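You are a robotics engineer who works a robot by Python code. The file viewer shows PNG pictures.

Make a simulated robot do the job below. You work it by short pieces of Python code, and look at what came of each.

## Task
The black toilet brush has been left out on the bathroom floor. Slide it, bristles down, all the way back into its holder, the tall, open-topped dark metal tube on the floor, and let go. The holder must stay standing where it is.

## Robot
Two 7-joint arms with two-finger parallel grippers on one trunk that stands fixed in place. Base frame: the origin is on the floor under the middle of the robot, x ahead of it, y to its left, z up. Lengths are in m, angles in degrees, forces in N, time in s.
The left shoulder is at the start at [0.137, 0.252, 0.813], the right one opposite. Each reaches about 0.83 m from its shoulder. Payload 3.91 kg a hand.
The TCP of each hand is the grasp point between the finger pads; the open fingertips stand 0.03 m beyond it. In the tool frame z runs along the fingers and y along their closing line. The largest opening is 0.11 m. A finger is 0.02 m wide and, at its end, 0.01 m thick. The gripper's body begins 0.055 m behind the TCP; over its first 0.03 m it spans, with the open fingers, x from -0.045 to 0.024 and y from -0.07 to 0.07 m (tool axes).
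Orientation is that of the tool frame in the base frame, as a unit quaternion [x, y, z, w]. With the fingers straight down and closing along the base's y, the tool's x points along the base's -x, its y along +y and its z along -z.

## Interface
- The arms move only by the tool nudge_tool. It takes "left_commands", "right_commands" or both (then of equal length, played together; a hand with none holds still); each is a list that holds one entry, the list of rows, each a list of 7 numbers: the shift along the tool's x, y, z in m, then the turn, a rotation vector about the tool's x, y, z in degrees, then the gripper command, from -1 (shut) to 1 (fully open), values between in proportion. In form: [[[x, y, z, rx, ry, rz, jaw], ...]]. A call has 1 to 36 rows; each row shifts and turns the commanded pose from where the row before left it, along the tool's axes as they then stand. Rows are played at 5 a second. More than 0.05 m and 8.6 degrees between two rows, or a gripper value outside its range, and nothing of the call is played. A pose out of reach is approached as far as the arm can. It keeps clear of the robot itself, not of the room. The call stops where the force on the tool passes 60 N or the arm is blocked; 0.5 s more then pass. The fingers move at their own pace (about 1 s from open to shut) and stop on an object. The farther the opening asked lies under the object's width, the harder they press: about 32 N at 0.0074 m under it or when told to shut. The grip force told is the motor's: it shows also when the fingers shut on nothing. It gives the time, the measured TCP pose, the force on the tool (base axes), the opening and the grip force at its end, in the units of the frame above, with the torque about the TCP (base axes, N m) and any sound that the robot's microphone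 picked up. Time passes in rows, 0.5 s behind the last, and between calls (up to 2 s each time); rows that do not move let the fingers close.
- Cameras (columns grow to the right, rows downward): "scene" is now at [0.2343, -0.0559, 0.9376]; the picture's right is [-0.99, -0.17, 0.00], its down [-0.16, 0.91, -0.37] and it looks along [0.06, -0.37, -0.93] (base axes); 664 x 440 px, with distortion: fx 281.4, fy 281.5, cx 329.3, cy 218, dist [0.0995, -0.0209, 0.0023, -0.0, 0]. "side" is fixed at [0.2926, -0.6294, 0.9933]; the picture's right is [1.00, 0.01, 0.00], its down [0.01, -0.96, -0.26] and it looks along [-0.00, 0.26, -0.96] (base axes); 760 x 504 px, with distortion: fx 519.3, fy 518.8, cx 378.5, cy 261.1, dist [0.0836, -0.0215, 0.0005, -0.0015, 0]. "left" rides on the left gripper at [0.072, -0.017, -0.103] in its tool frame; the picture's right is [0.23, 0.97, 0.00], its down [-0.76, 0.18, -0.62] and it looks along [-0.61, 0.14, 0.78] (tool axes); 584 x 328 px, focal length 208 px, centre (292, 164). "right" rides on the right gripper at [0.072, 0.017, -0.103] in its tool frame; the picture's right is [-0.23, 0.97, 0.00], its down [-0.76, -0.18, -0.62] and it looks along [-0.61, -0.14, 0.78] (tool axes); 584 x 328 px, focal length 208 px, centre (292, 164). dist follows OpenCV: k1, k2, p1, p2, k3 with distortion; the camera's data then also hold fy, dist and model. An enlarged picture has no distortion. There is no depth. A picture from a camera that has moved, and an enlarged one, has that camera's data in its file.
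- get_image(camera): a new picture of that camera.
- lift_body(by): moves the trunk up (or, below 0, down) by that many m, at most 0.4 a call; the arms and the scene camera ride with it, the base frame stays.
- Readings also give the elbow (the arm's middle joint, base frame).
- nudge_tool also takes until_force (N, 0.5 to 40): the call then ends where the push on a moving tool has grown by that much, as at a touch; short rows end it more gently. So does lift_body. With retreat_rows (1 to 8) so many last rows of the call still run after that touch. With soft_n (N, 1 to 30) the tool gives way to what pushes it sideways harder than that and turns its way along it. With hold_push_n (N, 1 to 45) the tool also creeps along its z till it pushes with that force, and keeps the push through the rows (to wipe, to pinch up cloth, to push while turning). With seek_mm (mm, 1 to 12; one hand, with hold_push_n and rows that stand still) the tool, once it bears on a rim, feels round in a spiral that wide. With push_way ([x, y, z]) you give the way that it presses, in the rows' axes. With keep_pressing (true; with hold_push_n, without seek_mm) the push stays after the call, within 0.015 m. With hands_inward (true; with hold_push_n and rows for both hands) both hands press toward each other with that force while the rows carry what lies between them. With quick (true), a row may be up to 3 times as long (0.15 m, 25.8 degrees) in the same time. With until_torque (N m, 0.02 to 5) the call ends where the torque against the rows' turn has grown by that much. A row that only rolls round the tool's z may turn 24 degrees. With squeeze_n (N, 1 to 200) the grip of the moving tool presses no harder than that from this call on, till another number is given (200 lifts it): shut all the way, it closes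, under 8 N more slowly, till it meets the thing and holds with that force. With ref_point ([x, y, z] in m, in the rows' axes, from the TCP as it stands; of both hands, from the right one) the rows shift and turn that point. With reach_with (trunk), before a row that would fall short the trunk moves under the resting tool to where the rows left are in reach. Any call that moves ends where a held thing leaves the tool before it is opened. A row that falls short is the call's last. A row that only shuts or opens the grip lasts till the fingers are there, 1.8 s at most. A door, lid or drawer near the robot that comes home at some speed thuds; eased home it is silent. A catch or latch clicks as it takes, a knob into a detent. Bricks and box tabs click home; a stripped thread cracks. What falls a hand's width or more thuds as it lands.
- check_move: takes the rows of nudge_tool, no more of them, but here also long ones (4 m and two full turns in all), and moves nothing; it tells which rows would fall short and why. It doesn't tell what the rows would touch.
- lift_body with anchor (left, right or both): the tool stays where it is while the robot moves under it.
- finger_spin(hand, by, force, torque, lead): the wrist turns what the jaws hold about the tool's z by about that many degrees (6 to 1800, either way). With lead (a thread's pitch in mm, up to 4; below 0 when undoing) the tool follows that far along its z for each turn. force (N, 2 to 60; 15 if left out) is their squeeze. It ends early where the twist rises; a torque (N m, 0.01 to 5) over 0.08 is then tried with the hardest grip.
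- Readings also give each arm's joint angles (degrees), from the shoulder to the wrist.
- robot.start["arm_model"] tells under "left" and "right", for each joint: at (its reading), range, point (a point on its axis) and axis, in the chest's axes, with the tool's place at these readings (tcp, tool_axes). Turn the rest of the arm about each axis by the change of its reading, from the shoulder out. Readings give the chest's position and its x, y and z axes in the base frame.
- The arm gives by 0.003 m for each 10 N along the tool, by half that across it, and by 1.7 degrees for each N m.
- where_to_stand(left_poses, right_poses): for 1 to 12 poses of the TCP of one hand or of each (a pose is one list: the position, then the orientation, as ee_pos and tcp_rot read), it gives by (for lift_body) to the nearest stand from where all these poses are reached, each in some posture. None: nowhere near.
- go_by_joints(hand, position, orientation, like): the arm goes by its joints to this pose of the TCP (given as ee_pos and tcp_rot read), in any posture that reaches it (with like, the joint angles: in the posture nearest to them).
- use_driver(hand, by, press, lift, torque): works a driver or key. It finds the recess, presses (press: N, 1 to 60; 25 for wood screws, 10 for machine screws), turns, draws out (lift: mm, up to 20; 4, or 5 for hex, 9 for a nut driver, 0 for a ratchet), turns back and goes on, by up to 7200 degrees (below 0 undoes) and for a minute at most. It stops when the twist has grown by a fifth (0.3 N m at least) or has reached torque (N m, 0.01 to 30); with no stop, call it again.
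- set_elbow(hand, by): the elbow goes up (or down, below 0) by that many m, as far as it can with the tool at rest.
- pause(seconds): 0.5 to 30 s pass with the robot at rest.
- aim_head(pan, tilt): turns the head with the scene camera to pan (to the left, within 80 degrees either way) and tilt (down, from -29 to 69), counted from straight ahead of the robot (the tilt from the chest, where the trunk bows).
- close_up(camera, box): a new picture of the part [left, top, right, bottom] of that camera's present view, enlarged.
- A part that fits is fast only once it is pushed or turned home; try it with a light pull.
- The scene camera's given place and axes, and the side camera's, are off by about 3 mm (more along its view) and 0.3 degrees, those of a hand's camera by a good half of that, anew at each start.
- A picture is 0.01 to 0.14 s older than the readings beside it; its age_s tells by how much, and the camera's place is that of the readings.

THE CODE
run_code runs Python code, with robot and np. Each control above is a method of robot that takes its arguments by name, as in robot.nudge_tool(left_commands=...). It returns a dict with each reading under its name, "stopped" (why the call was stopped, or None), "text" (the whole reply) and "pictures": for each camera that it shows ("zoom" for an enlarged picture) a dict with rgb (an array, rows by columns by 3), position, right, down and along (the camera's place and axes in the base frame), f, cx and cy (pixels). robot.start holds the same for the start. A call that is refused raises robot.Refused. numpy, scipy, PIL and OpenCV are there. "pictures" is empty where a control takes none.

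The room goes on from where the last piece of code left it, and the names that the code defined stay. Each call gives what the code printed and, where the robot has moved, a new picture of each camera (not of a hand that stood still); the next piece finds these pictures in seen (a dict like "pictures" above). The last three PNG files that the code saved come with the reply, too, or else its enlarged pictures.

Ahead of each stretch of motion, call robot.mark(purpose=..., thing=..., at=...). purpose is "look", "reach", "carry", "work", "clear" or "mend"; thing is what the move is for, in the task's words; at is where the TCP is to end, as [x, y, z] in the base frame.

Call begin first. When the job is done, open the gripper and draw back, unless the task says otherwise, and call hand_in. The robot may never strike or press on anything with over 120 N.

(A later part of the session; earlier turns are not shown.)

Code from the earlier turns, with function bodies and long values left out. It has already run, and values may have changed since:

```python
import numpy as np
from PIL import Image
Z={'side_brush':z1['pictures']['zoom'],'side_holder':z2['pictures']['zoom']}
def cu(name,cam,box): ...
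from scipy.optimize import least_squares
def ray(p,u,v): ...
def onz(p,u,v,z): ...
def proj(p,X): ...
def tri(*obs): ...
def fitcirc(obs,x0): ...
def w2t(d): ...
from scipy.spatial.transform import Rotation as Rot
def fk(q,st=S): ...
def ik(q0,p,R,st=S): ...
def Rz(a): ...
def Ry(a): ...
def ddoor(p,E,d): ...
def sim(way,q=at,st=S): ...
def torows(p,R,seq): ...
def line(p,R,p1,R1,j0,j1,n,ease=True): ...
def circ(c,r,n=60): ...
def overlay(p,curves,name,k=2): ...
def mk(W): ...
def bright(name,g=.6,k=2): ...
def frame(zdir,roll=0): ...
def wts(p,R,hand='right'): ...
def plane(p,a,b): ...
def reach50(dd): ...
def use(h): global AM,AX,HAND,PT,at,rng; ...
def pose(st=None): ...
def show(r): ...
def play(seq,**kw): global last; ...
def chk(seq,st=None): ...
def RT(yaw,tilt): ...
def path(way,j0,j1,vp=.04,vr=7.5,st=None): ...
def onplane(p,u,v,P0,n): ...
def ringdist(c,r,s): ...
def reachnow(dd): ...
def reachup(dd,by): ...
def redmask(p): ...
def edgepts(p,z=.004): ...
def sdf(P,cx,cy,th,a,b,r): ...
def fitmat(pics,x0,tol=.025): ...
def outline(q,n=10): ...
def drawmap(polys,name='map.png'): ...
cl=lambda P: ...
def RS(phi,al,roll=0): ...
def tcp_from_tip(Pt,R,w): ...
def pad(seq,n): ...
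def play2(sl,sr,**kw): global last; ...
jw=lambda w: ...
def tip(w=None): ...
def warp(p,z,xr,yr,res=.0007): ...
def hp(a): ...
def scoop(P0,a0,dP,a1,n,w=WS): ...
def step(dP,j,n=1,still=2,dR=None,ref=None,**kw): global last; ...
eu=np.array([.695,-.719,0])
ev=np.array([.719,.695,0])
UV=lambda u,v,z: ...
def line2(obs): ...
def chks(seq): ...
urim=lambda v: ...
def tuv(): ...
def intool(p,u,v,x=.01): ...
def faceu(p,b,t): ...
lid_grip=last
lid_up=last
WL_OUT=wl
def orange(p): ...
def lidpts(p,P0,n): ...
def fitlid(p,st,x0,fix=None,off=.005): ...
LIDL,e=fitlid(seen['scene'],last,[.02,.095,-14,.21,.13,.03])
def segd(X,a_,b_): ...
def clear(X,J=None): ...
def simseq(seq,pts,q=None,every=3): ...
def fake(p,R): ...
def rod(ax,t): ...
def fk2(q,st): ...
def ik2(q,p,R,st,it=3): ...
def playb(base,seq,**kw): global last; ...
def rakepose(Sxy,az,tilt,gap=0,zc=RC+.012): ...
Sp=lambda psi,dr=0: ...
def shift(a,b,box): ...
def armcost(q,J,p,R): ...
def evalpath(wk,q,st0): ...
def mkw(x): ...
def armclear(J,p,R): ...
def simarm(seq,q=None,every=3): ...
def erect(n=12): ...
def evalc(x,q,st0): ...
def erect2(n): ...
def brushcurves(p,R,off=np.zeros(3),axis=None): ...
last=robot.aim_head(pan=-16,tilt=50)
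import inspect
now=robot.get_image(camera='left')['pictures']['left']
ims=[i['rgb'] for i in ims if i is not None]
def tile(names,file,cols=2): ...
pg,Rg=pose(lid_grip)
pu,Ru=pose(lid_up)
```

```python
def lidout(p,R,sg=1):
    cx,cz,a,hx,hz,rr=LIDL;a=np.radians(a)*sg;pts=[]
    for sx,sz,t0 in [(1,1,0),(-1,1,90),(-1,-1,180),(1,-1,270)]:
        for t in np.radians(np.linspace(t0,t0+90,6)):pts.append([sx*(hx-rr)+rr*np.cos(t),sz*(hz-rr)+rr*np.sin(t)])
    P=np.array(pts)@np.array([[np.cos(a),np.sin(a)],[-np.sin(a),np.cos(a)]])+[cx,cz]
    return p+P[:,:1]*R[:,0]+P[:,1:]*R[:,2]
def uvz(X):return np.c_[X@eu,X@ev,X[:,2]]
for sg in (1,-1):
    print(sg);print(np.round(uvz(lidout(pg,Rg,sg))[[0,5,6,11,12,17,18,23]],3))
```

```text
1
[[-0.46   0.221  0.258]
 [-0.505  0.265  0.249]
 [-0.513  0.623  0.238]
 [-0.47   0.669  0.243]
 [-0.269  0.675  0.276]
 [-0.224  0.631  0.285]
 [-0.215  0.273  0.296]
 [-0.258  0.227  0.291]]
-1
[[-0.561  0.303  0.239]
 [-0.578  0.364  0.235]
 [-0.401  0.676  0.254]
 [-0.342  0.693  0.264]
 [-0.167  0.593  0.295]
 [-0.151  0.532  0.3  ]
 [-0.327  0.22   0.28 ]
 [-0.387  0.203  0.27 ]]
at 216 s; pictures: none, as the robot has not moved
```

```python
for n in ['box5','box6','box1']: bright(n,.7,2)
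```

```text
at 216 s; pictures: box5.png, box6.png, box1.png
```

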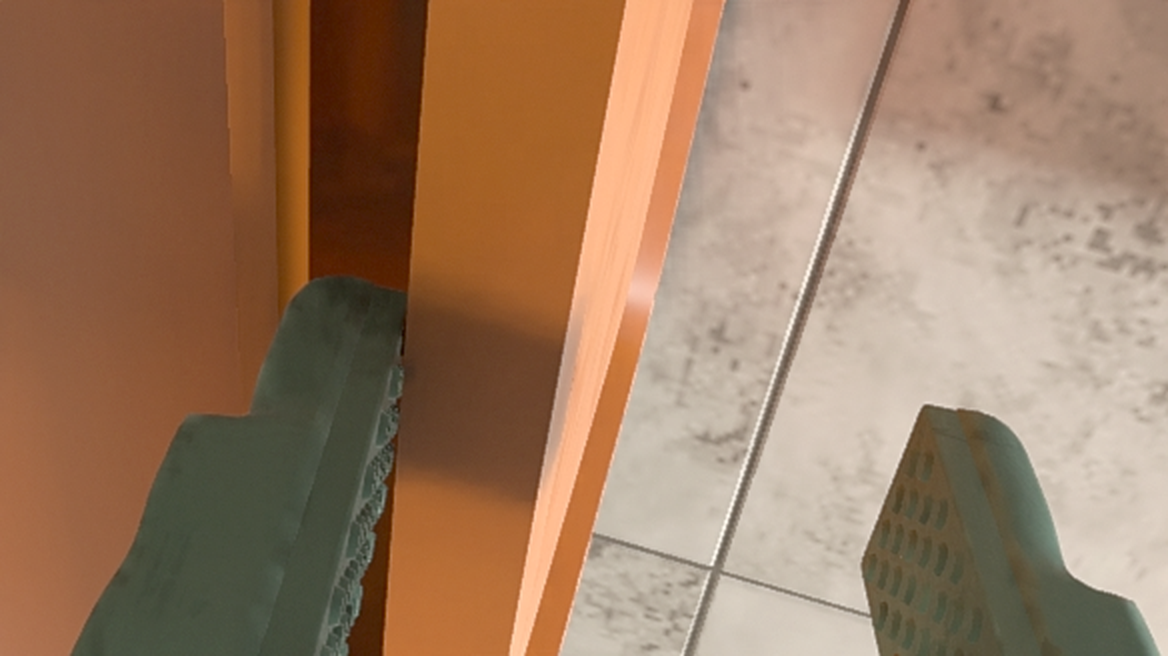

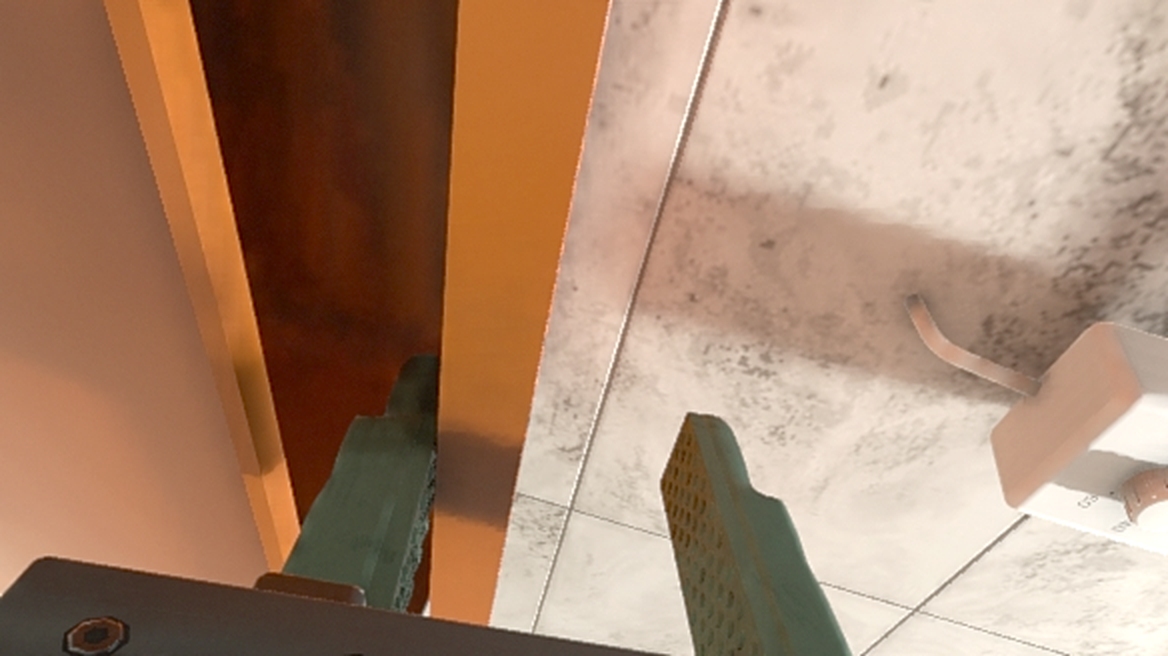

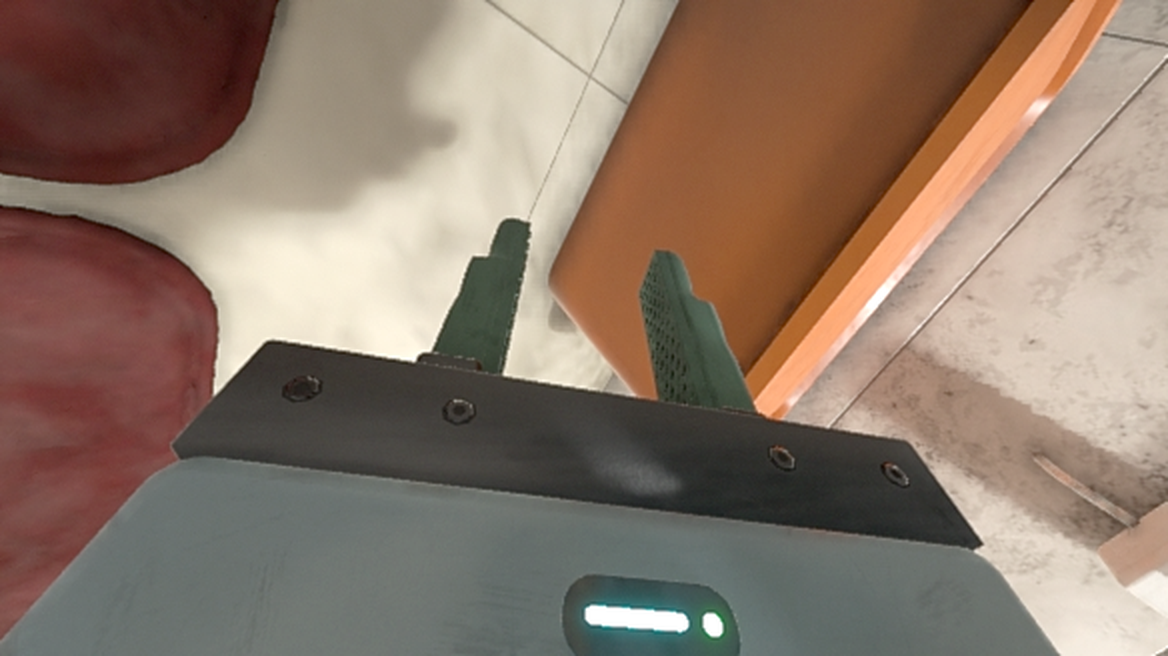

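```python
def rayp(p,u,v):
    d=np.array(p['along'])+np.array(p['right'])*(u-p['cx'])/p['f']+np.array(p['down'])*(v-p['cy'])/p['f'];return d/np.linalg.norm(d)
def fitline(obs):
    def f(x):
        o=[]
        for n,pts in obs:
            for u,v in pts:
                p=Z[n];d=rayp(p,u,v);A=UV(x[0],.45,x[1]);e=np.cos(x[2])*ev+np.sin(x[2])*eu;nn=np.cross(d,e);o.append((A-p['position'])@nn/np.linalg.norm(nn))
        return np.array(o)
    s=least_squares(f,[-.21,.236,0]);return np.round([s.x[0],s.x[1],np.degrees(s.x[2])],4),np.round(s.fun,4)
h=lambda L:[(a/2,b/2) for a,b in L]
print('rim outer',fitline([('box5',h([(273,5),(278,300)])),('box6',h([(147,5),(262,475)]))]))
print('rim inner',fitline([('box5',h([(309,5),(308,270)])),('box6',h([(191,5),(295,510)]))]))
print('lid bottom',fitline([('box1',h([(1030,5),(745,378)])),('box4',[(228,3),(197,325)]),('box3',[(281,3),(233,285)])]))
print('lid top',fitline([('box1',h([(1072,5),(754,402)])),('box4',[(327,3),(266,325)]),('box3',[(328,3),(258,288)])]))
print(np.round(uvz(np.array([onz(Z['box1'],275,141,0),onz(Z['box1'],338,2,0)])),3))
```

```text
rim outer (array([-0.2222,  0.2318, -0.2511]), array([-0.0001,  0.0001,  0.    , -0.    ]))
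rim inner (array([-0.2306,  0.2319, -0.5775]), array([-0.,  0.,  0., -0.]))
lid bottom (array([-0.2069,  0.2366, -1.2635]), array([-0.0004, -0.0004,  0.0005, -0.0002,  0.0001,  0.0005]))
lid top (array([-0.1907,  0.2527, -1.0909]), array([ 0.0004, -0.    , -0.0002,  0.0002, -0.0014,  0.0011]))
[[-0.255  0.628  0.   ]
 [-0.24   0.351  0.   ]]
at 216 s; pictures: none, as the robot has not moved
```

```python
Rp=RS(119.6,85)
Ph=UV(-.181,.447,.275)
wayb=[(UV(-.03,.52,.42),RS(78,87)),(UV(-.165,.458,.33),RS(114,85.3)),(Ph,Rp)]
sb=path(wayb,-1,-1,vp=.03,vr=6)
print(len(sb),chks(sb))
for i,(a,b,c) in enumerate(sb):
    X=uvz(lidout(a,b));print(i,np.round(uvz(a[None])[0],3),'u',np.round([X[:,0].min(),X[:,0].max()],3),'v',np.round([X[:,1].min(),X[:,1].max()],3),'zmin %.3f'%X[:,2].min())
print('forward path as taken')
sf=path(WL_OUT,-1,-1,vp=.04,vr=7.5,st=lid_up)
for i,(a,b,c) in enumerate(sf[:17]):
    X=uvz(lidout(a,b));print(i,np.round(uvz(a[None])[0],3),'u',np.round([X[:,0].min(),X[:,0].max()],3),'v',np.round([X[:,1].min(),X[:,1].max()],3),'zmin %.3f'%X[:,2].min())
Pd=UV(-.181,.447,.260);Pw=UV(-.108,.451,.260);Pw2=UV(-.108,.451,.282);Pp=UV(-.183,.451,.282)
sim(wayb+[(Pd,Rp),(Pw,Rp),(Pw2,Rp),(Pp,Rp)],np.array(last['left_joint angles']),st=last)
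print(chks(sb+[(Pd,Rp,-1),(Pw,Rp,.2),(Pw2,Rp,.2),(Pp,Rp,.2)]))
```

```text
20 every row is in reach
0 [0.161 0.613 0.494] u [-0.059  0.394] v [0.576 0.876] zmin 0.487
1 [0.148 0.606 0.488] u [-0.081  0.375] v [0.565 0.874] zmin 0.481
2 [0.127 0.596 0.48 ] u [-0.121  0.351] v [0.538 0.879] zmin 0.472
3 [0.106 0.585 0.472] u [-0.16   0.326] v [0.51  0.882] zmin 0.464
4 [0.085 0.575 0.464] u [-0.197  0.299] v [0.482 0.883] zmin 0.455
5 [0.064 0.564 0.455] u [-0.231  0.269] v [0.455 0.881] zmin 0.445
6 [0.042 0.553 0.447] u [-0.264  0.238] v [0.429 0.877] zmin 0.435
7 [0.02  0.543 0.439] u [-0.294  0.205] v [0.403 0.87 ] zmin 0.426
8 [-0.002  0.533  0.43 ] u [-0.321  0.17 ] v [0.379 0.86 ] zmin 0.416
9 [-0.024  0.523  0.422] u [-0.345  0.135] v [0.356 0.847] zmin 0.407
10 [-0.046  0.513  0.414] u [-0.368  0.098] v [0.334 0.833] zmin 0.398
11 [-0.068  0.503  0.406] u [-0.386  0.061] v [0.314 0.815] zmin 0.388
12 [-0.089  0.494  0.396] u [-0.403  0.022] v [0.295 0.795] zmin 0.377
13 [-0.111  0.484  0.385] u [-0.416 -0.016] v [0.278 0.773] zmin 0.364
14 [-0.132  0.474  0.371] u [-0.427 -0.055] v [0.262 0.748] zmin 0.348
15 [-0.151  0.465  0.352] u [-0.433 -0.092] v [0.249 0.722] zmin 0.328
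16 [-0.166  0.458  0.329] u [-0.437 -0.119] v [0.239 0.701] zmin 0.304
17 [-0.175  0.452  0.302] u [-0.438 -0.137] v [0.232 0.685] zmin 0.277
18 [-0.179  0.449  0.284] u [-0.439 -0.145] v [0.227 0.677] zmin 0.258
19 [-0.181  0.447  0.275] u [-0.443 -0.145] v [0.223 0.675] zmin 0.249
forward path as taken
0 [-0.241  0.452  0.321] u [-0.498 -0.208] v [0.23 0.68] zmin 0.269
1 [-0.218  0.459  0.331] u [-0.48 -0.18] v [0.24  0.692] zmin 0.285
2 [-0.185  0.47   0.348] u [-0.459 -0.133] v [0.253 0.718] zmin 0.309
3 [-0.152  0.483  0.365] u [-0.441 -0.081] v [0.269 0.75 ] zmin 0.332
4 [-0.121  0.496  0.382] u [-0.425 -0.027] v [0.29  0.784] zmin 0.354
5 [-0.093  0.509  0.397] u [-0.408  0.022] v [0.313 0.812] zmin 0.372
6 [-0.067  0.521  0.411] u [-0.388  0.069] v [0.337 0.837] zmin 0.388
7 [-0.041  0.535  0.424] u [-0.363  0.115] v [0.365 0.858] zmin 0.404
8 [-0.014  0.548  0.437] u [-0.332  0.16 ] v [0.396 0.875] zmin 0.420
9 [0.015 0.562 0.449] u [-0.296  0.204] v [0.428 0.888] zmin 0.435
10 [0.044 0.576 0.46 ] u [-0.254  0.246] v [0.463 0.896] zmin 0.449
11 [0.074 0.59  0.47 ] u [-0.208  0.287] v [0.497 0.899] zmin 0.463
12 [0.104 0.601 0.48 ] u [-0.158  0.325] v [0.531 0.895] zmin 0.475
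13 [0.133 0.611 0.489] u [-0.105  0.359] v [0.562 0.886] zmin 0.487
14 [0.162 0.617 0.498] u [-0.058  0.398] v [0.577 0.884] zmin 0.498
15 [0.189 0.621 0.508] u [-0.026  0.45 ] v [0.557 0.906] zmin 0.507
16 [0.215 0.621 0.516] u [0.006 0.498] v [0.534 0.922] zmin 0.516
[0.353 0.383 0.42 ] [ 16.  -6.  -7. 124. -95. -81.  -3.] err 0.000 elb [0.006 0.215 0.444] dL 0.761 dR 0.874 wr dR 0.779
[0.215 0.437 0.33 ] [ 16. -13.  12. 110. -88. -97.  14.] err 0.000 elb [0.011 0.186 0.447] dL 0.733 dR 0.845 wr dR 0.847
[0.196 0.441 0.275] [ 20. -12.  16.  97. -84. -98.  24.] err 0.000 elb [0.031 0.19  0.437] dL 0.740 dR 0.841 wr dR 0.860
[0.196 0.441 0.26 ] [ 22. -12.  17.  93. -84. -98.  26.] err 0.000 elb [0.037 0.192 0.434] dL 0.743 dR 0.840 wr dR 0.860
[0.249 0.391 0.26 ] [  29.  -15.   13.   88.  -89. -103.   26.] err 0.000 elb [0.078 0.171 0.426] dL 0.731 dR 0.806 wr dR 0.807
[0.249 0.391 0.282] [  27.  -16.   12.   94.  -90. -103.   22.] err 0.000 elb [0.07  0.168 0.429] dL 0.725 dR 0.805 wr dR 0.807
[0.197 0.445 0.282] [ 20. -12.  17.  98. -84. -98.  22.] err 0.000 elb [0.03  0.191 0.437] dL 0.741 dR 0.842 wr dR 0.864
every row is in reach
at 216 s; pictures: scene, side
```

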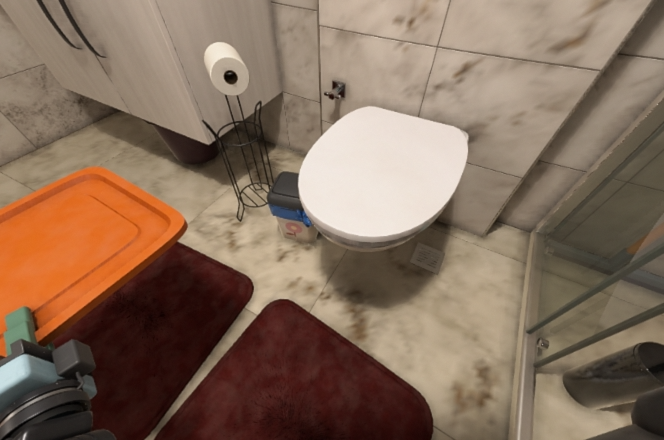

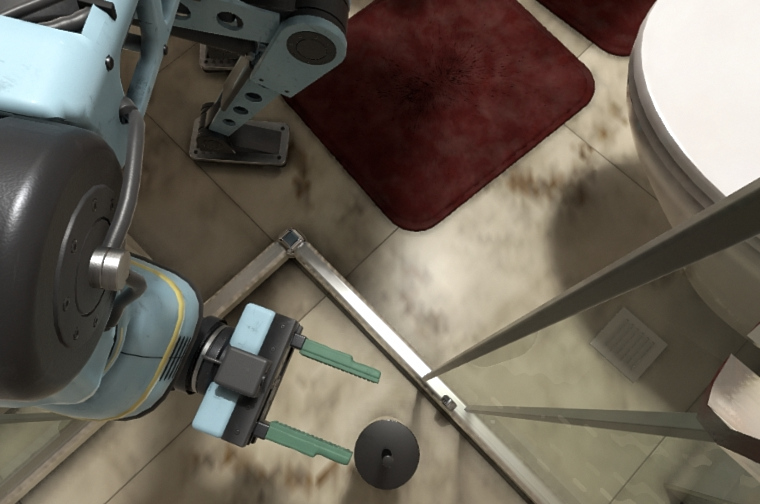

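```python
Ph=UV(-.181,.447,.283);Pd=UV(-.181,.447,.265)
wayb=[(UV(-.03,.52,.425),RS(78,87)),(UV(-.167,.456,.34),RS(115,85.3)),(Ph,Rp)]
sb=path(wayb,-1,-1,vp=.03,vr=6)
sb+=[(UV(-.181,.447,z),Rp,-1) for z in (.276,.271,.2675,.265)]
t=chks(sb);print(len(sb),t);assert t.startswith('every row')
robot.mark(purpose='mend',thing='borrowed lid of the storage box',at=[float(x) for x in Pd])
r=play(sb)
cu('put1','left',[150,0,400,200]);bright('put1',.7,2)
```

```text
24 every row is in reach
stopped None
time 221.7
left_ee_pos [0.1986, 0.4439, 0.2632]
left_tcp_rot [-0.193, 0.71, 0.657, -0.167]
left_contact_force [-0.1, -0.2, -0.2]
left_ft_torque [0.2, -0.12, 0.0]
left_grip_width 0.0107
left_finger_force 32.5
left_joint angles [20.6, -6.8, 11.6, 93.4, -79.4, -102.9, 27.2]
left_elbow [0.0332, 0.2202, 0.4332]
chest position [0.1427, -0.0004, 0.7576]
trunk travel left (down, up) [0.001, 0.515]
["left joints allow a turn about the tool's z of: [200.0, 0.0]", 'stops so far: 1']
put1 {'position': array([0.1856, 0.3167, 0.2552]), 'right': array([-0.2505, -0.0486,  0.9669]), 'down': array([ 0.9585, -0.1531,  0.2406]), 'along': array([0.1363, 0.987 , 0.0849]), 'f': 342.0, 'cx': 319.9, 'cy': 269.0, 'age_s': 0.042, 'rgb': (328, 584, 3)}
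at 222 s; pictures: scene, right, left, side, put1.png
```

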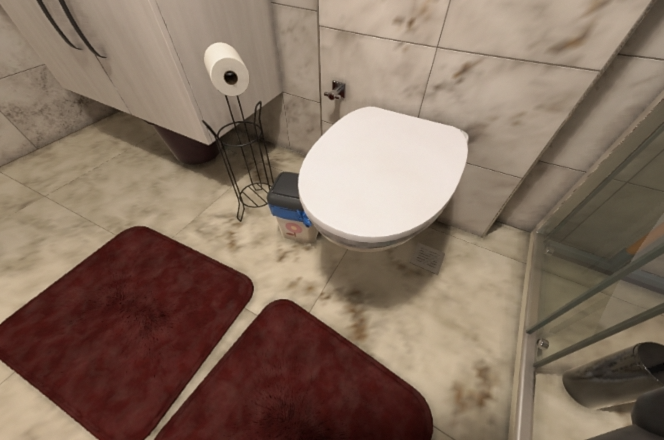

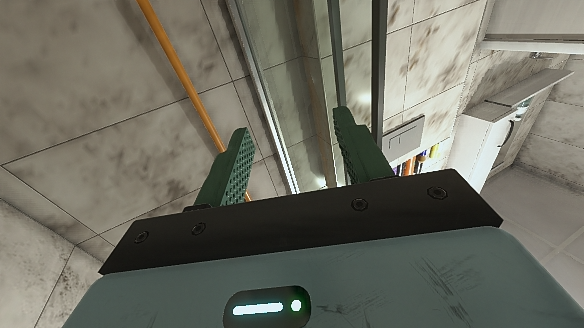

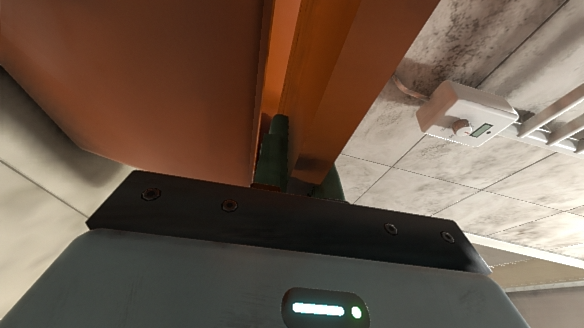

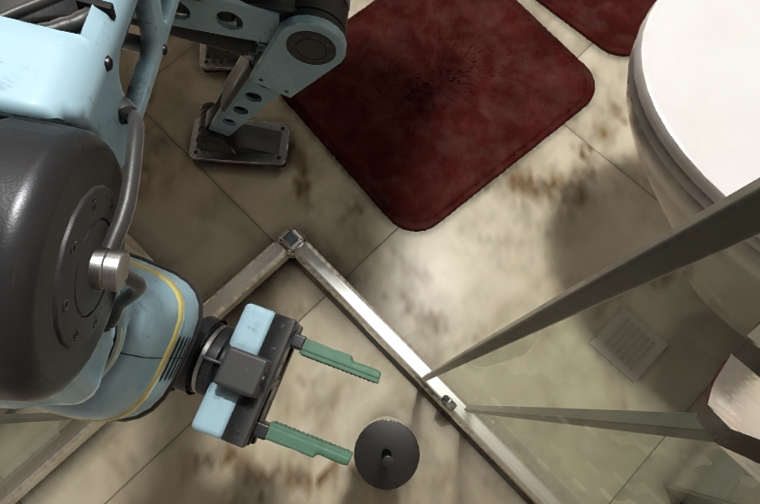

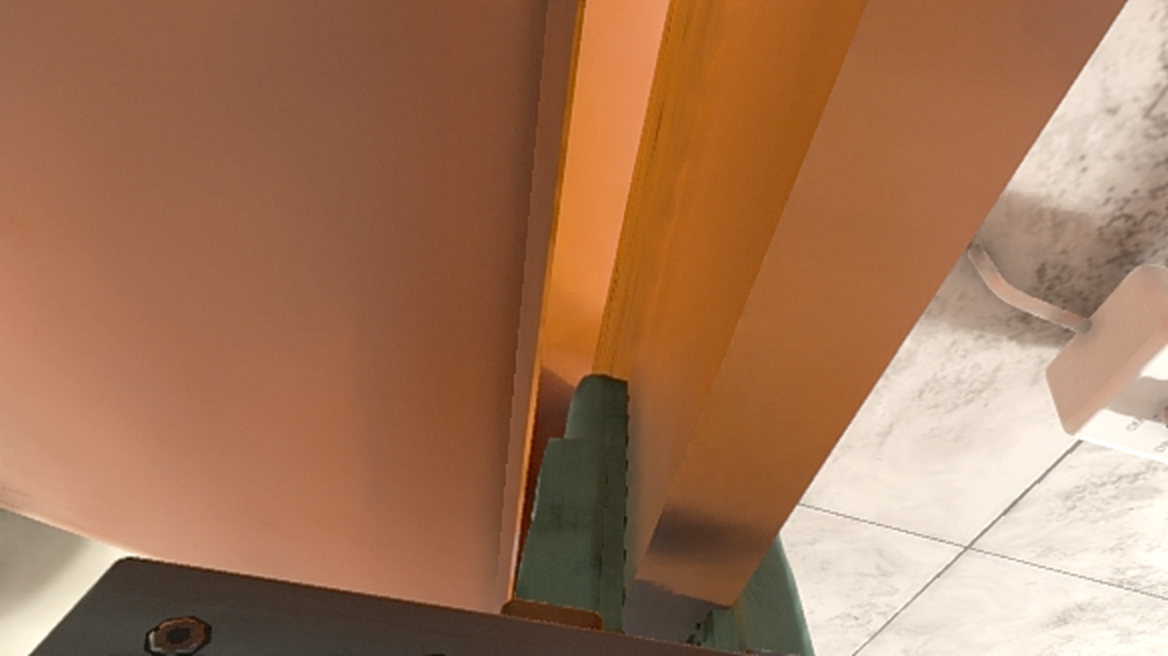

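```python
p,R=pose();p1=p-.004*ev
so=[(p-.003*ev,R,-1),(p1,R,-1),(p1,R,jw(.08))]
robot.mark(purpose='mend',thing='borrowed lid of the storage box',at=[float(x) for x in p1])
r=play(so)
print(np.round(uvz(np.array([pose()[0],tip()])),4))
cu('put2','left',[150,0,400,200]);bright('put2',.7,2)
```

```text
stopped None
time 222.9
left_ee_pos [0.1949, 0.4404, 0.2636]
left_tcp_rot [-0.188, 0.712, 0.655, -0.169]
left_contact_force [0.3, -0.3, 0.4]
left_ft_torque [0.01, 0.05, -0.01]
left_grip_width 0.0799
left_finger_force 0.0
left_joint angles [19.7, -6.0, 10.1, 93.8, -78.4, -104.1, 27.3]
left_elbow [0.0278, 0.2236, 0.4348]
chest position [0.1427, -0.0004, 0.7574]
trunk travel left (down, up) [0.001, 0.515]
["left joints allow a turn about the tool's z of: [200.0, -20.0]", 'stops so far: 1']
[[-0.1812  0.4462  0.2636]
 [-0.2068  0.4532  0.2213]]
put2 {'position': array([0.1828, 0.3148, 0.2551]), 'right': array([-0.2444, -0.0439,  0.9687]), 'down': array([ 0.9597, -0.1544,  0.2351]), 'along': array([0.1392, 0.987 , 0.0799]), 'f': 342.0, 'cx': 319.9, 'cy': 269.0, 'age_s': 0.022, 'rgb': (328, 584, 3)}
at 223 s; pictures: scene, left, side, put2.png
```

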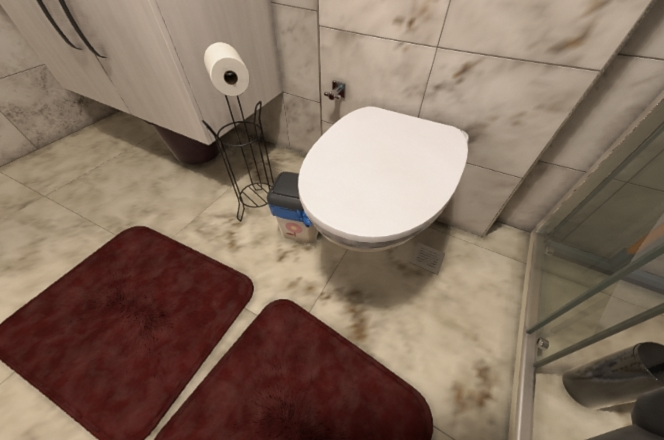

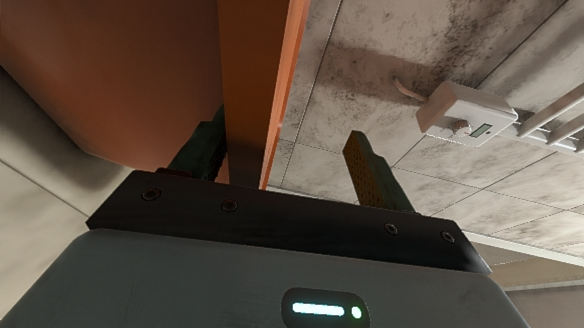

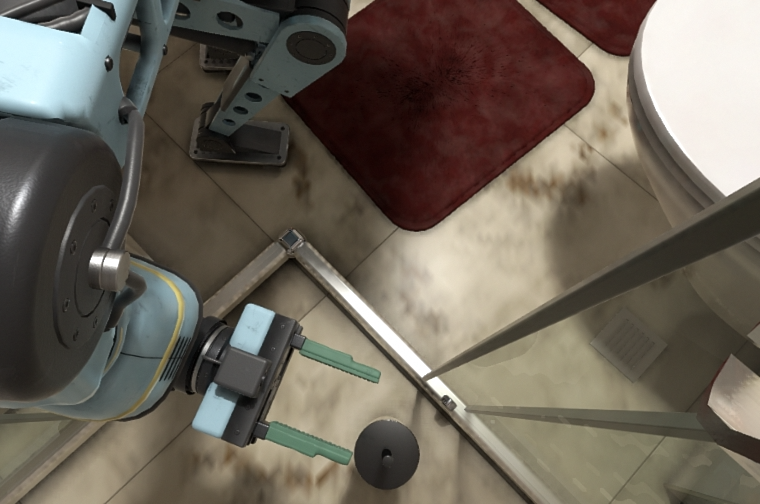

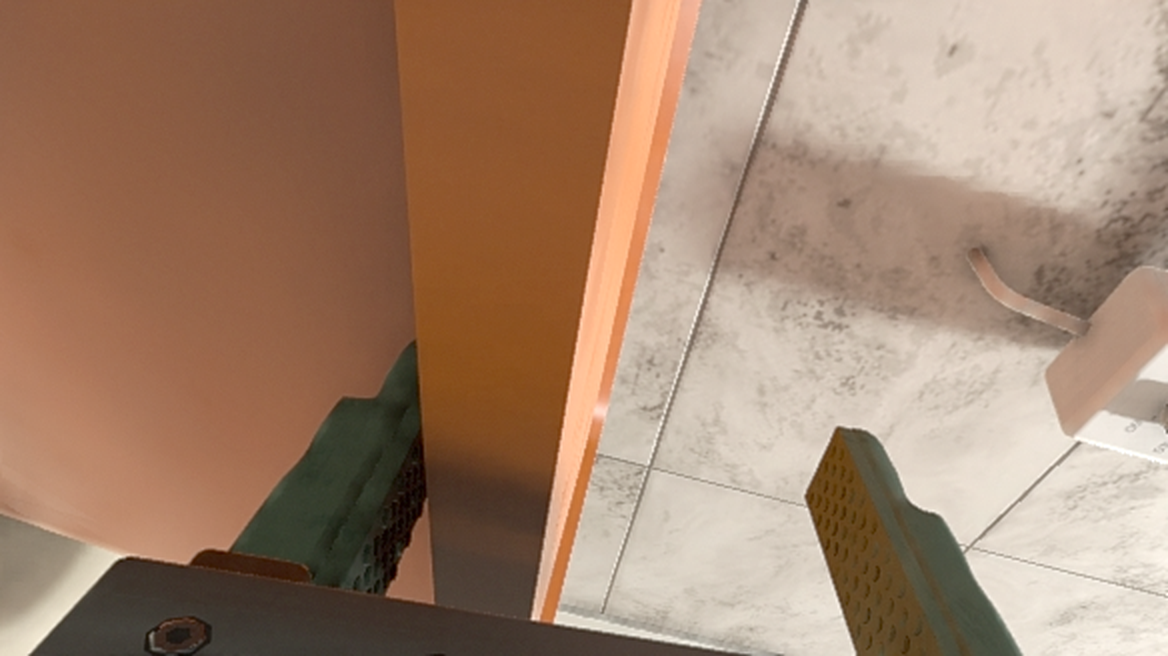

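```python
def lidedge(n,b,t):
    p=Z[n]
    for z0 in (.232,.234,.236):
        B=uvz(np.array([onz(p,*x,z0) for x in b]));a=np.polyfit(B[:,1],B[:,0],1)
        nrm=eu-a[0]*ev;T=np.array([onplane(p,*x,UV(np.polyval(a,.45)-.001,.45,0),nrm) for x in t])
        print(z0,'u@.45 %.4f'%np.polyval(a,.45),'yaw %.2f'%np.degrees(a[0]),'thick',np.round(T[:,2]-z0,4))
lidedge('put2',h([(397,5),(433,600)]),h([(630,5),(533,615)]))
print('original');lidedge('box4',[(228,3),(197,325)],[(327,3),(266,325)])
p,R=pose();J=jw(.08)
way=[(p+.045*eu+.002*ev,R),(p+.069*eu+.004*ev+[0,0,.005],R),(p+.073*eu+.005*ev+[0,0,.016],R),(p+.069*eu+.005*ev+[0,0,.0235],R)]
sw=path(way,J,J,vp=.016,vr=6);print(len(sw),chks(sw))
for a,b,c in sw:print(np.round(uvz((a+.03*b[:,2]-.04*b[:,1])[None])[0],4))
sim(way,np.array(last['left_joint angles']),st=last)
```

```text
0.232 u@.45 -0.1596 yaw 0.07 thick [0.0172 0.0176]
0.234 u@.45 -0.1544 yaw 0.07 thick [0.0157 0.0161]
0.236 u@.45 -0.1492 yaw 0.07 thick [0.0142 0.0146]
original
0.232 u@.45 -0.2254 yaw 1.18 thick [0.0161 0.017 ]
0.234 u@.45 -0.2175 yaw 1.18 thick [0.015  0.0158]
0.236 u@.45 -0.2095 yaw 1.18 thick [0.0139 0.0147]
8 every row is in reach
[-0.2017  0.4534  0.2213]
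[-0.1916  0.4538  0.2215]
[-0.1764  0.4544  0.2216]
[-0.1612  0.4552  0.2212]
[-0.1461  0.4563  0.2218]
[-0.1347  0.4577  0.2308]
[-0.1349  0.4582  0.2405]
[-0.1378  0.4582  0.2447]
[0.228 0.409 0.264] [  24.   -8.    7.   91.  -82. -107.   26.] err 0.000 elb [0.052 0.208 0.428] dL 0.762 dR 0.850 wr dR 0.826
[0.246 0.394 0.269] [  26.   -9.    6.   91.  -83. -109.   25.] err 0.000 elb [0.065 0.201 0.425] dL 0.757 dR 0.838 wr dR 0.809
[0.249 0.391 0.28 ] [  26.   -9.    5.   93.  -84. -110.   23.] err 0.000 elb [0.063 0.2   0.426] dL 0.755 dR 0.837 wr dR 0.807
[0.246 0.394 0.287] [  25.   -9.    5.   95.  -84. -110.   22.] err 0.000 elb [0.058 0.201 0.427] dL 0.755 dR 0.840 wr dR 0.810
at 223 s; pictures: scene, side
```

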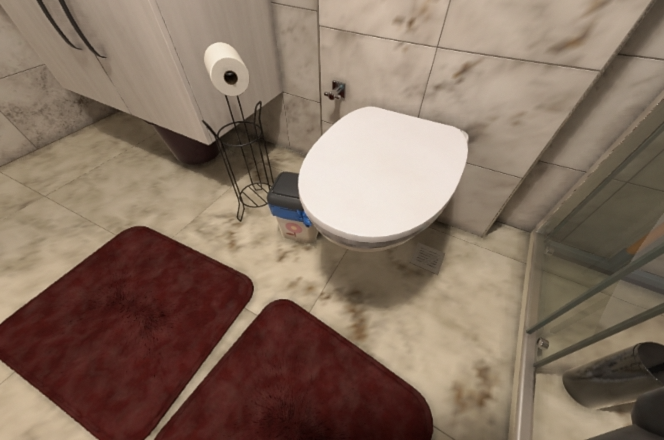

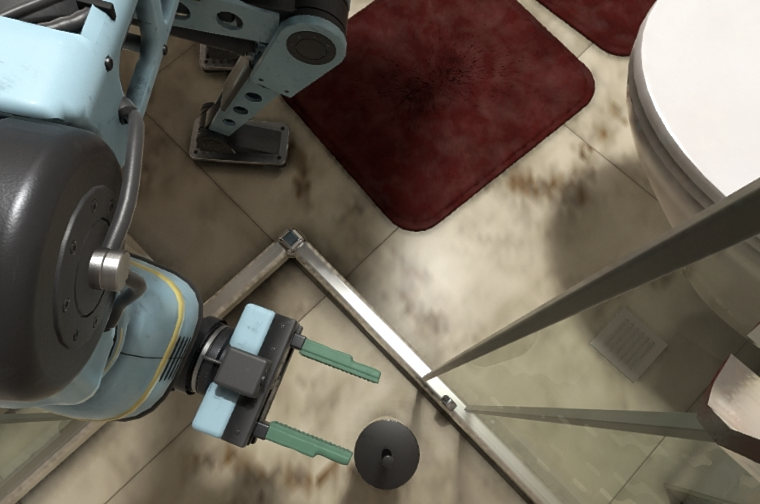

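```python
def bytip(u,v,z,R):return (UV(u,v,z)-.03*R[:,2]+.04*R[:,1],R)
R2=RS(112,85)
way=[bytip(-.162,.455,.2213,RS(115,85)),bytip(-.137,.457,.226,R2),bytip(-.132,.458,.237,R2),bytip(-.136,.458,.2455,R2)]
sw=path(way,J,J,vp=.016,vr=6);t=chks(sw);print(len(sw),t);assert t.startswith('every row')
robot.mark(purpose='mend',thing='borrowed lid of the storage box',at=[float(x) for x in way[-1][0]])
r=play(sw)
print(np.round(uvz(np.array([pose()[0],tip()])),4))
cu('put3','left',[150,0,400,200]);bright('put3',.7,2)
```

```text
8 every row is in reach
stopped None
time 225.0
left_ee_pos [0.2465, 0.3915, 0.2873]
left_tcp_rot [-0.143, 0.724, 0.661, -0.131]
left_contact_force [-0.4, 1.7, 0.7]
left_ft_torque [-0.01, -0.04, -0.02]
left_grip_width 0.0799
left_finger_force 0.1
left_joint angles [21.4, -5.3, -0.9, 97.4, -82.7, -109.4, 22.0]
left_elbow [0.0373, 0.2256, 0.4328]
chest position [0.1427, -0.0004, 0.7579]
trunk travel left (down, up) [0.001, 0.515]
["left joints allow a turn about the tool's z of: [190.0, -10.0]", 'stops so far: 1']
[[-0.1102  0.4493  0.2873]
 [-0.1346  0.459   0.2448]]
put3 {'position': array([0.2177, 0.2684, 0.2811]), 'right': array([-0.2461, -0.0032,  0.9693]), 'down': array([ 0.9333, -0.2704,  0.236 ]), 'along': array([0.2613, 0.9627, 0.0695]), 'f': 342.0, 'cx': 319.9, 'cy': 269.0, 'age_s': 0.032, 'rgb': (328, 584, 3)}
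at 225 s; pictures: scene, left, side, put3.png
```

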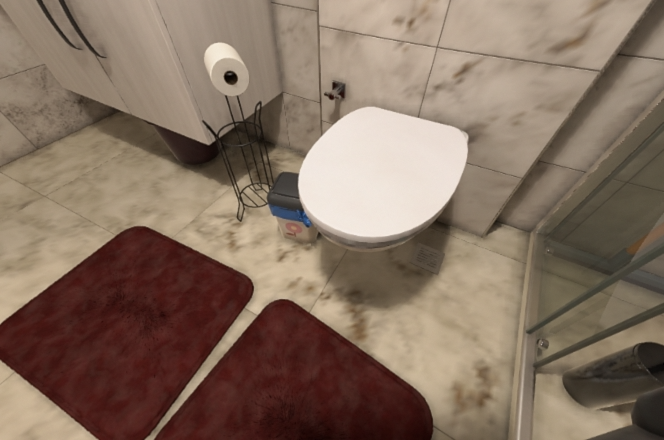

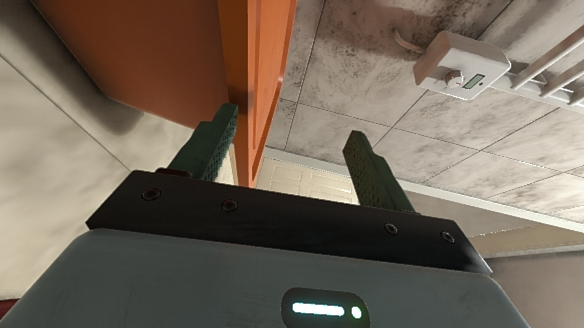

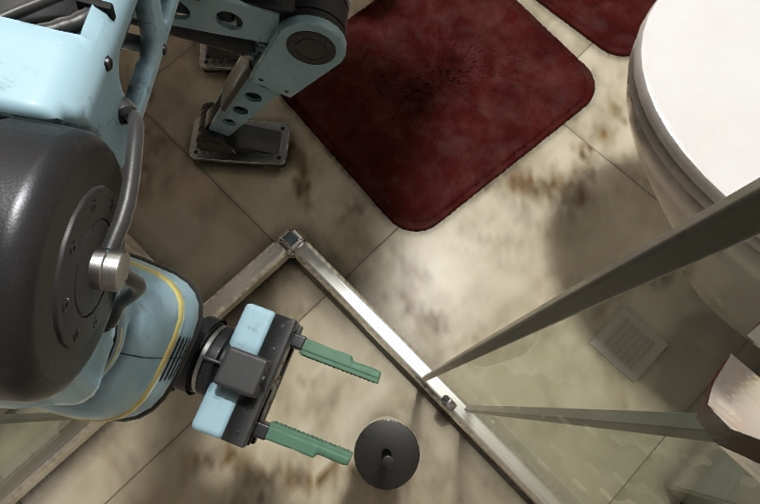

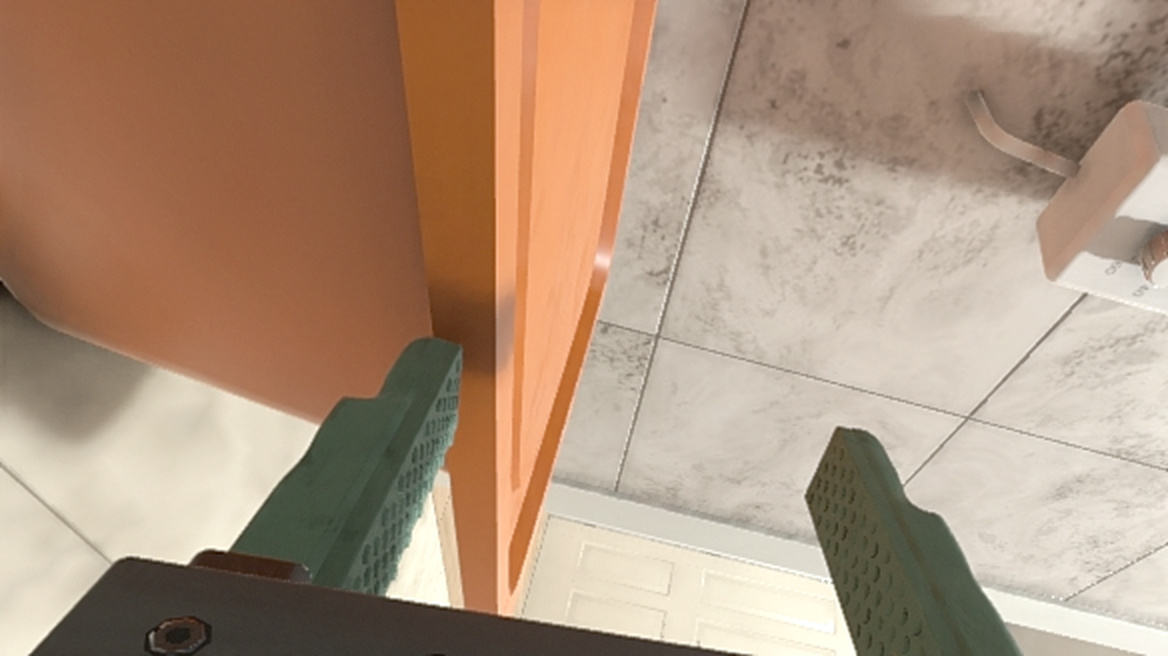

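```python
lidedge('put3',h([(397,5),(430,310),(463,595)]),h([(494,5),(498,610)]))
print(fitline([('put2',h([(397,5),(433,600)])),('put3',h([(397,5),(463,595)]))]))
p,R=pose()
pe=p-.0715*eu+[0,0,.001]-.001*ev
sp=line(p,R,pe,R,J,J,16);t=chks(sp);assert t.startswith('every row')
robot.mark(purpose='mend',thing='borrowed lid of the storage box',at=[float(x) for x in pe])
r=play(sp,until_force=5)
print(np.round(uvz(np.array([pose()[0],tip()])),4))
cu('put4','left',[150,0,400,200]);bright('put4',.7,2)
```

```text
0.232 u@.45 -0.1605 yaw -0.57 thick [0.0153 0.0156]
0.234 u@.45 -0.1557 yaw -0.57 thick [0.0146 0.0149]
0.236 u@.45 -0.1509 yaw -0.57 thick [0.014  0.0143]
(array([-0.1709,  0.2278, -0.4548]), array([ 0.0002, -0.0002, -0.    ,  0.0001]))
stopped None
time 228.8
left_ee_pos [0.1947, 0.4422, 0.2881]
left_tcp_rot [-0.144, 0.724, 0.662, -0.13]
left_contact_force [0.0, -0.8, 0.7]
left_ft_torque [-0.01, 0.0, -0.01]
left_grip_width 0.0799
left_finger_force 0.1
left_joint angles [14.0, -4.3, 6.4, 101.7, -79.4, -101.4, 23.9]
left_elbow [-0.0047, 0.2326, 0.4499]
chest position [0.1427, -0.0004, 0.7578]
trunk travel left (down, up) [0.001, 0.515]
["left joints allow a turn about the tool's z of: [200.0, -20.0]", 'stops so far: 1']
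[[-0.1826  0.4473  0.2881]
 [-0.207   0.4571  0.2456]]
put4 {'position': array([0.1672, 0.3191, 0.2811]), 'right': array([-0.2453, -0.003 ,  0.9694]), 'down': array([ 0.9336, -0.2701,  0.2354]), 'along': array([0.2612, 0.9629, 0.069 ]), 'f': 342.0, 'cx': 319.9, 'cy': 269.0, 'age_s': 0.049, 'rgb': (328, 584, 3)}
at 229 s; pictures: scene, left, side, put4.png
```

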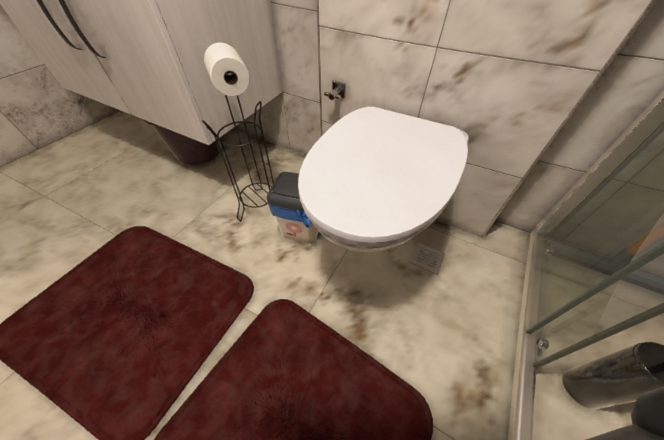

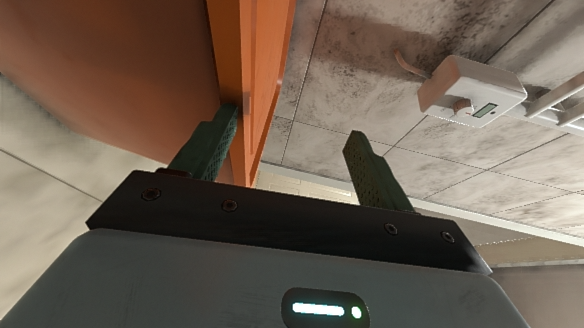

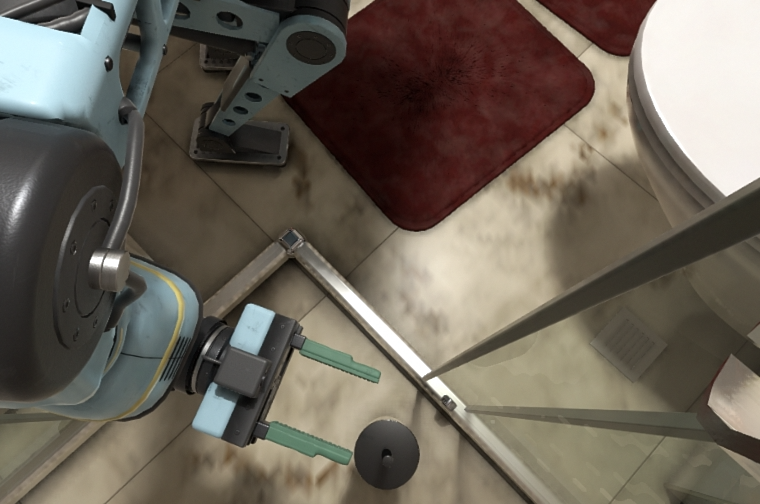

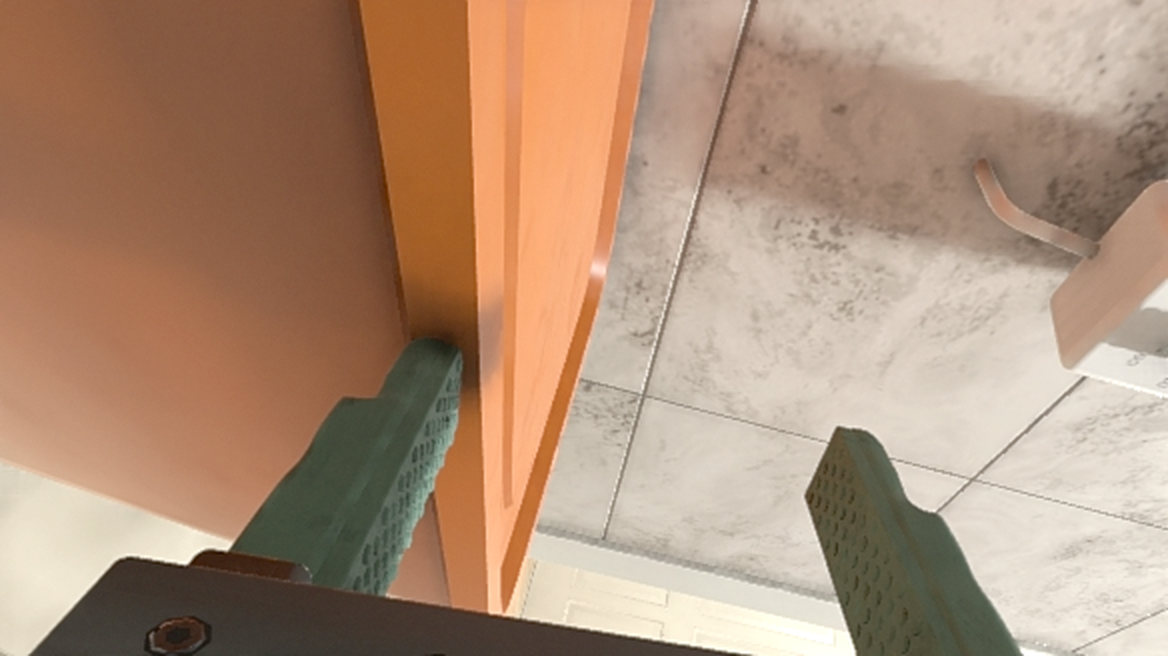

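```python
lidedge('put4',h([(360,5),(408,320),(450,595)]),h([(467,5),(488,605)]))
cam=lambda p:np.array([p['right'],p['down'],p['along']]).T
p,R=pose();Rtc=R.T@cam(Z['put4']);ptc=R.T@(Z['put4']['position']-p)
Rb=Rot.from_matrix(cam(Z['box1'])@Rtc.T).as_matrix();pb=Z['box1']['position']-Rb@ptc
print(pb,uvz(pb[None]),Rb[:,2])
way=[(p+.03*eu+[0,0,.002],R),(pb+[0,0,.08],Rb)]
sx=path(way,J,J,vp=.03,vr=6);print(len(sx),chks(sx));sim(way,np.array(last['left_joint angles']),st=last)
for a,b,c in sx:print(np.round(uvz(np.array([a+.03*b[:,2]-.04*b[:,1],a+.03*b[:,2]+.04*b[:,1],a+b@ptc])).ravel(),3))
```

```text
0.232 u@.45 -0.2192 yaw -0.45 thick [0.0151 0.015 ]
0.234 u@.45 -0.2150 yaw -0.45 thick [0.0144 0.0144]
0.236 u@.45 -0.2107 yaw -0.45 thick [0.0138 0.0138]
[0.37059643 0.37183291 0.22347414] [[-0.00978334  0.52488271  0.22347414]] [-0.59206511  0.28492596 -0.7538409 ]
14 left hand would fall short: row 6, 7, 8, 9, 10, 11, 12, 13, 14 (row 6: the arm would meet the robot's body; short by 0.012 m and 5.0 degrees; another posture of the arm reaches the last pose; with reach_with the robot looks for a place from which the rows are in reach)
[0.216 0.421 0.29 ] [  17.   -6.    4.  101.  -82. -104.   23.] err 0.000 elb [0.012 0.22  0.443] dL 0.767 dR 0.876 wr dR 0.830
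[0.371 0.372 0.303] [  55.  -20.   32.  103.  -61. -115.   17.] err 0.000 elb [0.224 0.15  0.432] dL 0.759 dR 0.745 wr dR 0.905
[-0.197  0.457  0.246 -0.204  0.459  0.326 -0.104  0.342  0.282]
[-0.178  0.457  0.248 -0.184  0.46   0.327 -0.084  0.342  0.283]
[-0.148  0.459  0.249 -0.156  0.461  0.328 -0.052  0.345  0.287]
[-0.117  0.462  0.25  -0.131  0.464  0.328 -0.018  0.355  0.294]
[-0.095  0.467  0.25  -0.115  0.468  0.327  0.007  0.367  0.302]
[-0.078  0.473  0.25  -0.104  0.472  0.325  0.026  0.379  0.31 ]
[-0.064  0.479  0.25  -0.096  0.476  0.323  0.041  0.393  0.319]
[-0.052  0.485  0.25  -0.089  0.481  0.321  0.054  0.406  0.327]
[-0.041  0.492  0.25  -0.083  0.485  0.318  0.064  0.42   0.336]
[-0.03   0.5    0.251 -0.077  0.49   0.315  0.072  0.435  0.344]
[-0.02   0.508  0.252 -0.071  0.495  0.313  0.079  0.451  0.353]
[-0.01   0.517  0.253 -0.064  0.501  0.31   0.084  0.467  0.362]
[-0.003  0.524  0.254 -0.059  0.506  0.308  0.088  0.478  0.368]
[ 0.     0.528  0.255 -0.057  0.508  0.307  0.089  0.484  0.371]
at 229 s; pictures: scene, side
```

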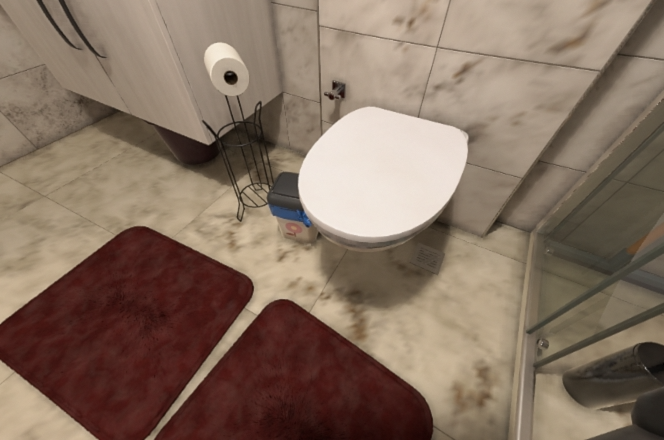

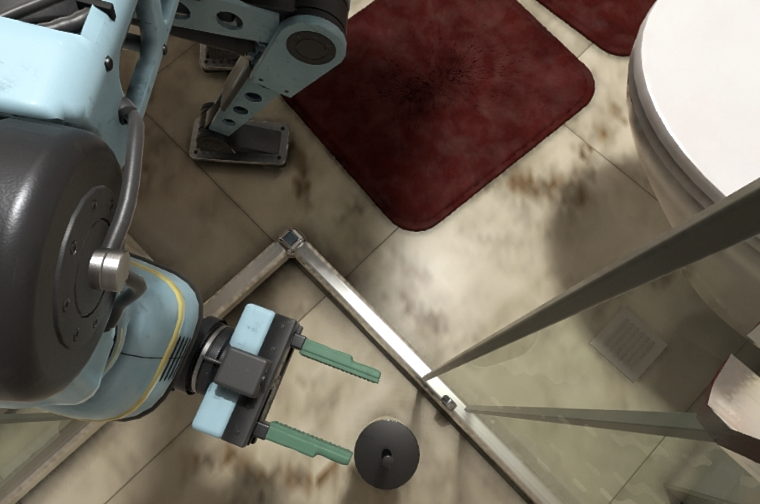

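```python
way=[(p+.03*eu+[0,0,.004],R),(UV(-.08,.485,.38),RS(108,70))]
sx=path(way,J,J,vp=.03,vr=6);t=chks(sx);print(len(sx),t);sim(way,np.array(last['left_joint angles']),st=last)
assert t.startswith('every row')
robot.mark(purpose='clear',thing='lid of the storage box',at=[float(x) for x in way[-1][0]])
r=play(sx)
cu('fin_side','side',[330,390,450,504]);cu('fin_scene','scene',[560,310,664,414])
Image.fromarray(np.hstack([Z['side_holder']['rgb'],Z['fin_side']['rgb']])).save('cmp.png')
S0=robot.start['pictures']['side']['rgb'];S1=robot.get_image(camera='side')['pictures']['side']['rgb']
Image.fromarray(np.hstack([S0,S1])).save('cmp2.png')
```

```text
8 every row is in reach
[0.216 0.421 0.292] [  17.   -6.    4.  101.  -82. -104.   22.] err 0.000 elb [0.011 0.22  0.444] dL 0.766 dR 0.876 wr dR 0.830
[0.293 0.395 0.38 ] [  22.   -8.    0.  124.  -79. -105.   -3.] err 0.000 elb [0.041 0.204 0.433] dL 0.755 dR 0.850 wr dR 0.805
stopped None
time 231.3
left_ee_pos [0.293, 0.394, 0.3801]
left_tcp_rot [-0.128, 0.81, 0.566, -0.088]
left_contact_force [-0.5, 0.6, 0.3]
left_ft_torque [0.01, 0.01, -0.01]
left_grip_width 0.0799
left_finger_force 0.0
left_joint angles [21.9, -6.4, -1.2, 123.8, -77.8, -106.9, -2.5]
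left_elbow [0.0376, 0.2129, 0.4317]
chest position [0.1427, -0.0004, 0.7579]
trunk travel left (down, up) [0.001, 0.515]
["left joints allow a turn about the tool's z of: [170.0, 0.0]", 'stops so far: 1']
fin_side {'position': array([ 0.2926, -0.6294,  0.9933]), 'right': array([1.    , 0.0059, 0.    ]), 'down': array([ 0.0057, -0.9649, -0.2625]), 'along': array([-0.0015,  0.2625, -0.9649]), 'f': 2365.4, 'cx': 327.5, 'cy': -584.2, 'age_s': 0.096, 'rgb': (505, 760, 3)}
fin_scene {'position': array([ 0.3195, -0.0212,  0.8857]), 'right': array([-0.2753, -0.9614,  0.    ]), 'down': array([-0.7366,  0.2109, -0.6426]), 'along': array([ 0.6178, -0.1769, -0.7662]), 'f': 1273.6, 'cx': -782.5, 'cy': -377.4, 'age_s': 0.024, 'rgb': (441, 664, 3)}
at 231 s; pictures: scene, left, side, fin_scene.png, cmp.png, cmp2.png
```

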